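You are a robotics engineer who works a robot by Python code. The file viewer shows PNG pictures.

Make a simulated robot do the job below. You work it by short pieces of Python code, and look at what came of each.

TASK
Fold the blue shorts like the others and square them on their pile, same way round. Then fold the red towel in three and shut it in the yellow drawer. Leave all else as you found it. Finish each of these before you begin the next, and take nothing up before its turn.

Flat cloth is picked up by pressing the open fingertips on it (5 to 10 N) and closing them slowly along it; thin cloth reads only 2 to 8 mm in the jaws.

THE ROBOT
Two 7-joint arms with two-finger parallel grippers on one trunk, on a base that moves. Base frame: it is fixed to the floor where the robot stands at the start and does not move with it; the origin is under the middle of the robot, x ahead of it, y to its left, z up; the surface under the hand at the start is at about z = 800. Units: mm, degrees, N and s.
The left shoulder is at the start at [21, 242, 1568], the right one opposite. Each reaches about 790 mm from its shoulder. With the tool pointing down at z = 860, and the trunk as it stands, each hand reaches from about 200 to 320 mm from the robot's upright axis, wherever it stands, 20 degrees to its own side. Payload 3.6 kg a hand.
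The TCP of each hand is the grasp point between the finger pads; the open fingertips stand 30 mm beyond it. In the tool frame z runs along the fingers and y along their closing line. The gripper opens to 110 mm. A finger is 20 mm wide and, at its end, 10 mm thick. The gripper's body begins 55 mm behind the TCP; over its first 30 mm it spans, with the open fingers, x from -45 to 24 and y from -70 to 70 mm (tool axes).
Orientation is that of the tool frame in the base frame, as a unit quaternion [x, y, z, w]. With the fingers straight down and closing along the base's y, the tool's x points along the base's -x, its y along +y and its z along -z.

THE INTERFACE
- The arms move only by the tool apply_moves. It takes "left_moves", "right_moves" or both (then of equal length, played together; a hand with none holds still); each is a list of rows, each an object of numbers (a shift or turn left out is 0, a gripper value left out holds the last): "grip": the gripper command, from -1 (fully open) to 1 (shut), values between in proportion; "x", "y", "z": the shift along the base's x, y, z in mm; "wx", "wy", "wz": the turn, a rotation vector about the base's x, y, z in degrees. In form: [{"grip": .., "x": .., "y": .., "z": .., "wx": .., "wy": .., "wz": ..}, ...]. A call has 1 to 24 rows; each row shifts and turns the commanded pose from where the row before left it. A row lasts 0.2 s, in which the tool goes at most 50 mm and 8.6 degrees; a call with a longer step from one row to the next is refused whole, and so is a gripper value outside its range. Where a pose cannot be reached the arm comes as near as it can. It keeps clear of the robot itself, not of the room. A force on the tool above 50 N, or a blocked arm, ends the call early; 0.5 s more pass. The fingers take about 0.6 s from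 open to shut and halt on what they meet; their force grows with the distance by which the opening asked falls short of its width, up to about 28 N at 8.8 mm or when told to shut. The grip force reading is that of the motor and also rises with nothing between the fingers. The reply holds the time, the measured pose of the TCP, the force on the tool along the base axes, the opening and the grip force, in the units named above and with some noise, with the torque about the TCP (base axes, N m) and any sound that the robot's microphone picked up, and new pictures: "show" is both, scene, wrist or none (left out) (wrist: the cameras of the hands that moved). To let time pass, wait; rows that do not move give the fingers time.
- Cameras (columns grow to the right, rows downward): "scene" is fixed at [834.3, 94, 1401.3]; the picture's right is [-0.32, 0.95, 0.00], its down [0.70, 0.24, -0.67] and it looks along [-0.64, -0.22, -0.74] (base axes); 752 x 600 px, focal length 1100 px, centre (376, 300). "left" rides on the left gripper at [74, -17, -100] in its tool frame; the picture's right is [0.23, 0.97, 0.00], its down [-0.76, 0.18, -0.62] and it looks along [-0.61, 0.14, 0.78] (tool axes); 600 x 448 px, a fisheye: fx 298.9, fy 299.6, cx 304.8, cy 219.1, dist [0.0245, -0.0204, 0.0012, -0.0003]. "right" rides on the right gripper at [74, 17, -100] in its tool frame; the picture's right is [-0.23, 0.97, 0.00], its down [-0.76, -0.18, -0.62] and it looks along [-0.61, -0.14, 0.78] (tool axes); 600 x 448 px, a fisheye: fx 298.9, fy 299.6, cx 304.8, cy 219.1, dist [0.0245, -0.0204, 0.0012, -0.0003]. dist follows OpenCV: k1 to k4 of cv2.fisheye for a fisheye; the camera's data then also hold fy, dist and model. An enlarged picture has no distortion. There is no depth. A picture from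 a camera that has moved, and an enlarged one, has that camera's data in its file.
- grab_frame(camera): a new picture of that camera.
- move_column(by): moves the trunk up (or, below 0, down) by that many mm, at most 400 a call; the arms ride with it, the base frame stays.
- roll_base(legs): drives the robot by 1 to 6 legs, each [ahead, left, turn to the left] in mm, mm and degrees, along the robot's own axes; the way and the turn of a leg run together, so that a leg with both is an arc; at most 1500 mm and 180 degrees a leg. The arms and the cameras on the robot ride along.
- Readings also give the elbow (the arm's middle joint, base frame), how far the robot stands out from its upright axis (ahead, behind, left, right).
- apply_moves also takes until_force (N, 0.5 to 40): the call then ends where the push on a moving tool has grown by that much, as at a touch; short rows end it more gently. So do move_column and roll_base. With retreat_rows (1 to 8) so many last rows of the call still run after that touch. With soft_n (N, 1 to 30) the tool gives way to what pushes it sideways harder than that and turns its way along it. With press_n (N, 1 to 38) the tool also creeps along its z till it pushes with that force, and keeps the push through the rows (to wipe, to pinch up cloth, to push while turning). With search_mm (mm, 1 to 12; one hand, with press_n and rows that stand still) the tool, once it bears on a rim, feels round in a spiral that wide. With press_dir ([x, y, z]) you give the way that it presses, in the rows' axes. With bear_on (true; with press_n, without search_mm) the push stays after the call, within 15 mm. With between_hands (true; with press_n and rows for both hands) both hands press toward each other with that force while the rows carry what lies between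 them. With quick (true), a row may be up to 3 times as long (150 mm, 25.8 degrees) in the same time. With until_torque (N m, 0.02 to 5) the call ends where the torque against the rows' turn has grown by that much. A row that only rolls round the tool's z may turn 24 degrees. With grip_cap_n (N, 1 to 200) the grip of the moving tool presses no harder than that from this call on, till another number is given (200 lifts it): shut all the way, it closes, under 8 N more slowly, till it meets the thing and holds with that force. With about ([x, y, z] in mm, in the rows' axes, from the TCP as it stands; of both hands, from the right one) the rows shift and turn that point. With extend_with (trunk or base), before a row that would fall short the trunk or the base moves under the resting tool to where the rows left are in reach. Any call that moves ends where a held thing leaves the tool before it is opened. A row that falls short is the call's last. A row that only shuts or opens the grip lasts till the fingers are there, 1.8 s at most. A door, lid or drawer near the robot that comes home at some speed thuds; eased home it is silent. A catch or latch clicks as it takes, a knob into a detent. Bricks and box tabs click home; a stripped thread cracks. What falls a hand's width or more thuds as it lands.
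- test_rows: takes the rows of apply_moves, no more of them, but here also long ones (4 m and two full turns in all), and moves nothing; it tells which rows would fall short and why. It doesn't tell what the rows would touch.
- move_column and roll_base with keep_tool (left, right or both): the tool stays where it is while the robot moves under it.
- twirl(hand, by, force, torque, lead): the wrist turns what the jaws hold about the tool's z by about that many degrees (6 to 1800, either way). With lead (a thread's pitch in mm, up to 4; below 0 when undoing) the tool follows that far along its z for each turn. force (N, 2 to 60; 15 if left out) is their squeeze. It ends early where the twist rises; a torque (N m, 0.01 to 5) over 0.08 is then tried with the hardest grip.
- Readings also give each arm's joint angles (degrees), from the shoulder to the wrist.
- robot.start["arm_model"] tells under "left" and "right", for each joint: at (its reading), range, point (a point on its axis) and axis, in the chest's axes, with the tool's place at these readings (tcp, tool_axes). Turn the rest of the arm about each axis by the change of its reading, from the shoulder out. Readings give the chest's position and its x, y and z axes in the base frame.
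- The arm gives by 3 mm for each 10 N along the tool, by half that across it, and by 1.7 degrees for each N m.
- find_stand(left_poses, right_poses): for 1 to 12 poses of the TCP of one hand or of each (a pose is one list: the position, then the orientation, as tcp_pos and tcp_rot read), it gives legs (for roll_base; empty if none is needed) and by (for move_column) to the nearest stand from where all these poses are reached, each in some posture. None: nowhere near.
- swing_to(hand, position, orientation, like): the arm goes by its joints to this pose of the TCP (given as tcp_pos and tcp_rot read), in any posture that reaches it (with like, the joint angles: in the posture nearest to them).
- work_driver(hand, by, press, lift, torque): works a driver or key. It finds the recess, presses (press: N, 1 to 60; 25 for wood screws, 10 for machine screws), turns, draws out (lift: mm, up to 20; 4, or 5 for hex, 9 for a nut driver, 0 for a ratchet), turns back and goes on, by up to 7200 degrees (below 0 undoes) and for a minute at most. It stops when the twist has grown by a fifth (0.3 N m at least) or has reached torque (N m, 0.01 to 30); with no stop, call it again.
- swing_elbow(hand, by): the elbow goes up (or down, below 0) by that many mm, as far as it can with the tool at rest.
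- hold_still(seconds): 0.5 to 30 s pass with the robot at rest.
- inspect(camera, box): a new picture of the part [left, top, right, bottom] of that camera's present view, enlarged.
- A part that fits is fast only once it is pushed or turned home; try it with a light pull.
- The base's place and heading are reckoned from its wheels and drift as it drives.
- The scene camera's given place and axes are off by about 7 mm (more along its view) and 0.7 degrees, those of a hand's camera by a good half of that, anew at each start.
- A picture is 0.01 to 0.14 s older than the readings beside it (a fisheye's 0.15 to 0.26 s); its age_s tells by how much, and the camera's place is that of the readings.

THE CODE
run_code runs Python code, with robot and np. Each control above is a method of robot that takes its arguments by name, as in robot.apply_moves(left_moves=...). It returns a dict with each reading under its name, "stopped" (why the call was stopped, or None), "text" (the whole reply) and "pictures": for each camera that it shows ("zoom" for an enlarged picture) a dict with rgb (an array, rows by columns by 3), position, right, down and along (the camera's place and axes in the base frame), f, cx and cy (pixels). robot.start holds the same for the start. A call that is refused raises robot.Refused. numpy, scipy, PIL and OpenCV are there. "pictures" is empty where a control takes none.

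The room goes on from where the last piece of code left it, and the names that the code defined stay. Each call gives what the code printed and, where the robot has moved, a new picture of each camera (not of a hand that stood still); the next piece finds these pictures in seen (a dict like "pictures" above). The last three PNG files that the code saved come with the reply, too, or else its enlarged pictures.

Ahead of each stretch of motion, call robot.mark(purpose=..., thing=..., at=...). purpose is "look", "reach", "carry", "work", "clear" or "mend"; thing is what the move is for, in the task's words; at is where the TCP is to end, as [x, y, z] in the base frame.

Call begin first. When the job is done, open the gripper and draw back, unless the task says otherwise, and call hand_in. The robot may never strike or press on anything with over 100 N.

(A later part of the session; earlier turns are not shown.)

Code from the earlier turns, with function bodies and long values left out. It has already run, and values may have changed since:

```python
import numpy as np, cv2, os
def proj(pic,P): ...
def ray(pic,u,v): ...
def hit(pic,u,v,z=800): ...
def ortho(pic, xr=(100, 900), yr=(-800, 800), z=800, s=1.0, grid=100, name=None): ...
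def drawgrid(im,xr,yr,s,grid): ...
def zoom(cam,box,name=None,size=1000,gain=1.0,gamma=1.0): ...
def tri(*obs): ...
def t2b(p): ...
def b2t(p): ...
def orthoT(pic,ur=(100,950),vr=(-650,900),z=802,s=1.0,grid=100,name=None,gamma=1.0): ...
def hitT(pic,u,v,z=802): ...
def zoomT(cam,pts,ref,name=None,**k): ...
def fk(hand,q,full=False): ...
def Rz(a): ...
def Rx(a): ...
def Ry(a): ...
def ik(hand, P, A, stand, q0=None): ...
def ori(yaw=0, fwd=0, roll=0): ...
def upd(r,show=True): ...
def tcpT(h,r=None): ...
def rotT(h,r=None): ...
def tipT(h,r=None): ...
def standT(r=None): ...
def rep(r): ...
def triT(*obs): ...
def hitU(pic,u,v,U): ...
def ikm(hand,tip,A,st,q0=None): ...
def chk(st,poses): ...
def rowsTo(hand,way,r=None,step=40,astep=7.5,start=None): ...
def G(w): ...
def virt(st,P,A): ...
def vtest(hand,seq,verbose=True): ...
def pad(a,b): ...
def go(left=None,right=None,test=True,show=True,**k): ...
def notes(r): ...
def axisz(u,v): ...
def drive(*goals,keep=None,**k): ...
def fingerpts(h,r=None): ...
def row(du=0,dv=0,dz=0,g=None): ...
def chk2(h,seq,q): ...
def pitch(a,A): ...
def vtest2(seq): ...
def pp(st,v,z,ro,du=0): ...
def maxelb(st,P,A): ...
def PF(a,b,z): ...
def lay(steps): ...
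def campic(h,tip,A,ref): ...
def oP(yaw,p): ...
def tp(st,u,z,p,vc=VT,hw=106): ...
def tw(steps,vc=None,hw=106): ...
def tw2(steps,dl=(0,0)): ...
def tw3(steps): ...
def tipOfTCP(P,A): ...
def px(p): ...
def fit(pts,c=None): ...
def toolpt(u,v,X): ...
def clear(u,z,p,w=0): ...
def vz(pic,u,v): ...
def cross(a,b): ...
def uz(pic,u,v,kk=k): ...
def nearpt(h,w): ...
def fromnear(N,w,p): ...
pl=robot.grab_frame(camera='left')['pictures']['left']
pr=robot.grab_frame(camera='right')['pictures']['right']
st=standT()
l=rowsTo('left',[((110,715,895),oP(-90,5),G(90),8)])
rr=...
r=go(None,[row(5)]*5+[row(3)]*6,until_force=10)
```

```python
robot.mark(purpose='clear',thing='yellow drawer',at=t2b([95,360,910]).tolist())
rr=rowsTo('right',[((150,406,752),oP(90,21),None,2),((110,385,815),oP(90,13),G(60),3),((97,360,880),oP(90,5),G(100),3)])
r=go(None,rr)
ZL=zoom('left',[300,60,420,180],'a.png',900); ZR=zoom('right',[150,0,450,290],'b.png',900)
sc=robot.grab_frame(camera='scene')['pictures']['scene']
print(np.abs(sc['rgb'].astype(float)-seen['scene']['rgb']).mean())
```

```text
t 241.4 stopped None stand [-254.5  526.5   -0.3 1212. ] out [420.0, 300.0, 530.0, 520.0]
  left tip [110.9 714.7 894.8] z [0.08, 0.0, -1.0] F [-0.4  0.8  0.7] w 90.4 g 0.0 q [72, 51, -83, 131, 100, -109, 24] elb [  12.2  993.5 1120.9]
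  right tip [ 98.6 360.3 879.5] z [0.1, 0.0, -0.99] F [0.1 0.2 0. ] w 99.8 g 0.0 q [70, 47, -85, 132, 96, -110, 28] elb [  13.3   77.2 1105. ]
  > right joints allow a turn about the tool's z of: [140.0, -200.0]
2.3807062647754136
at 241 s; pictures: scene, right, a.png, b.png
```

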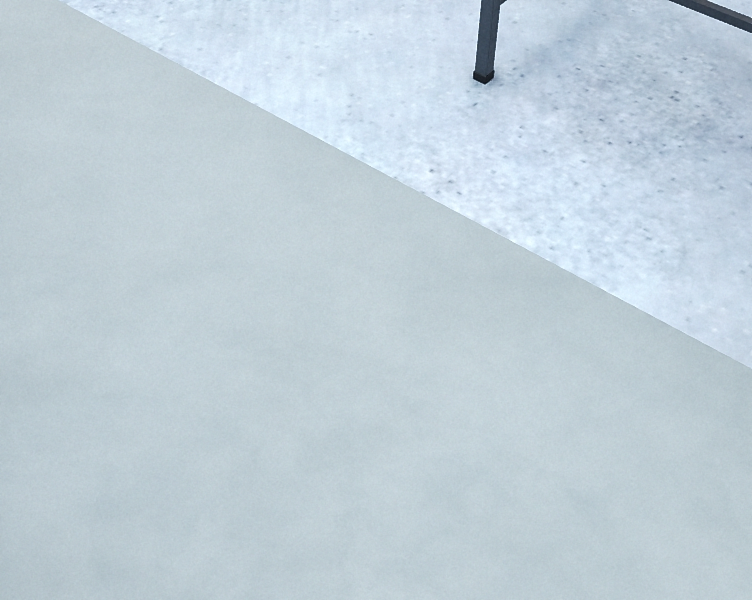

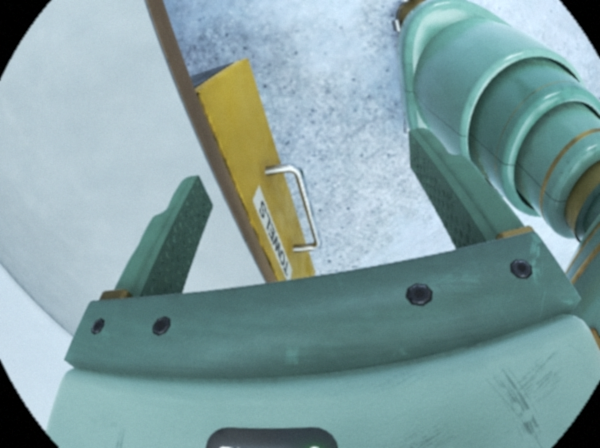

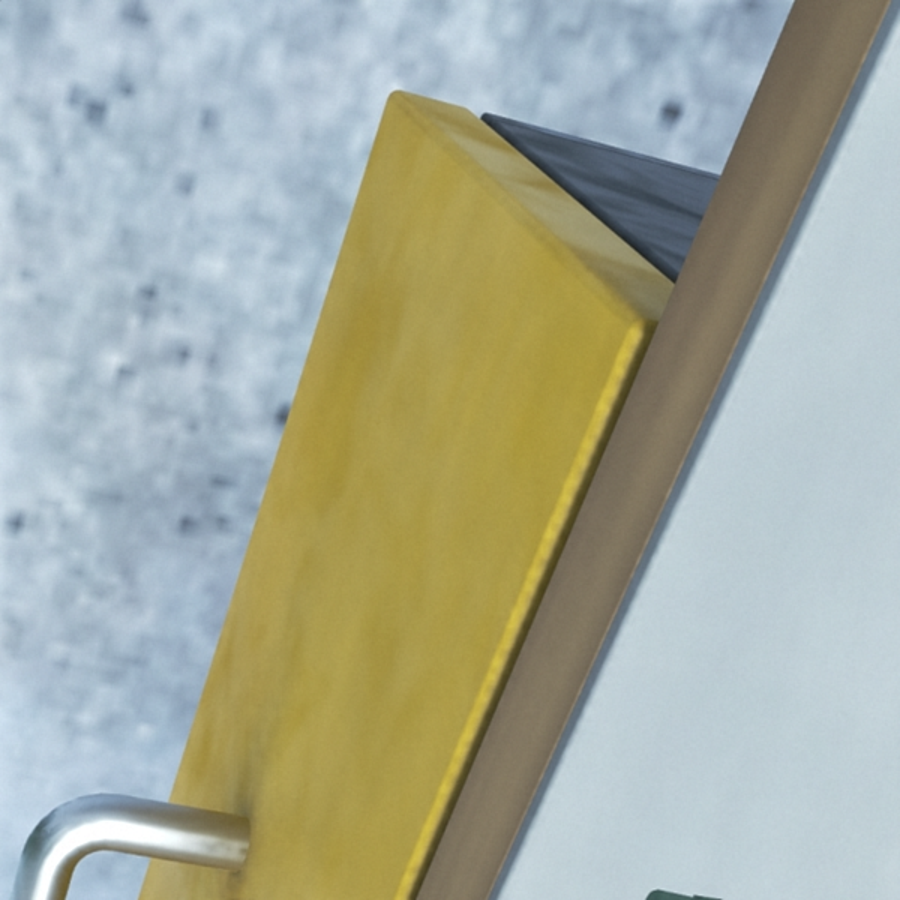

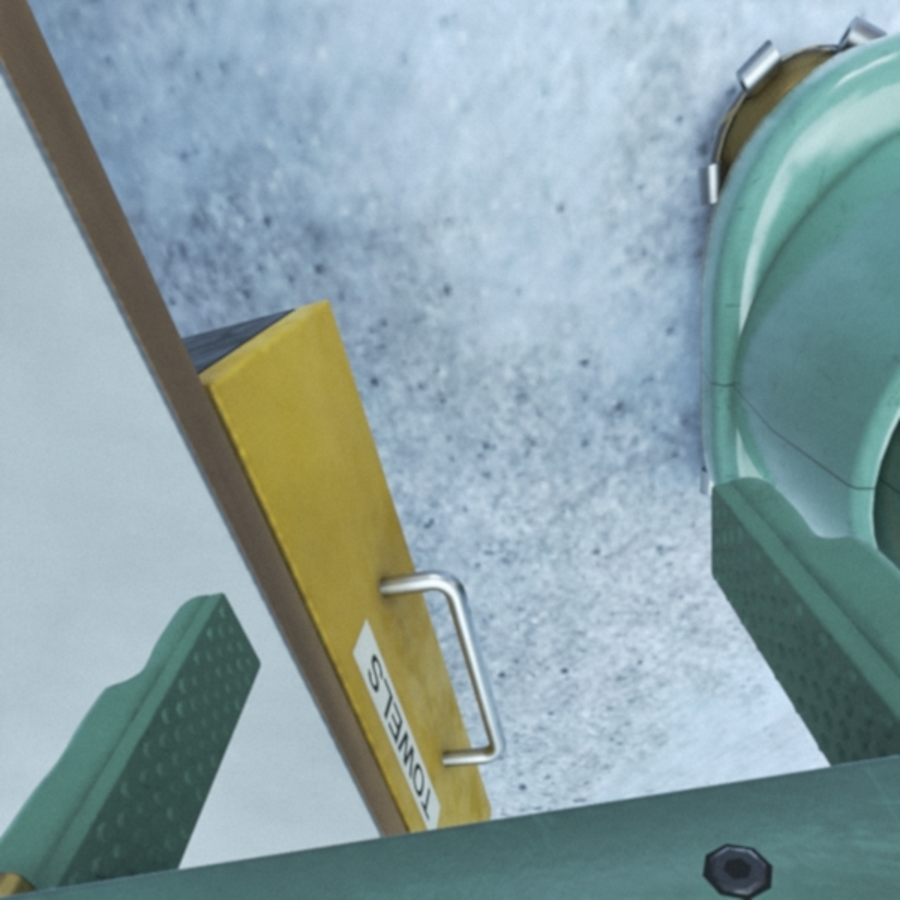

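Request:
hand_in()

```text
Handed in.
```

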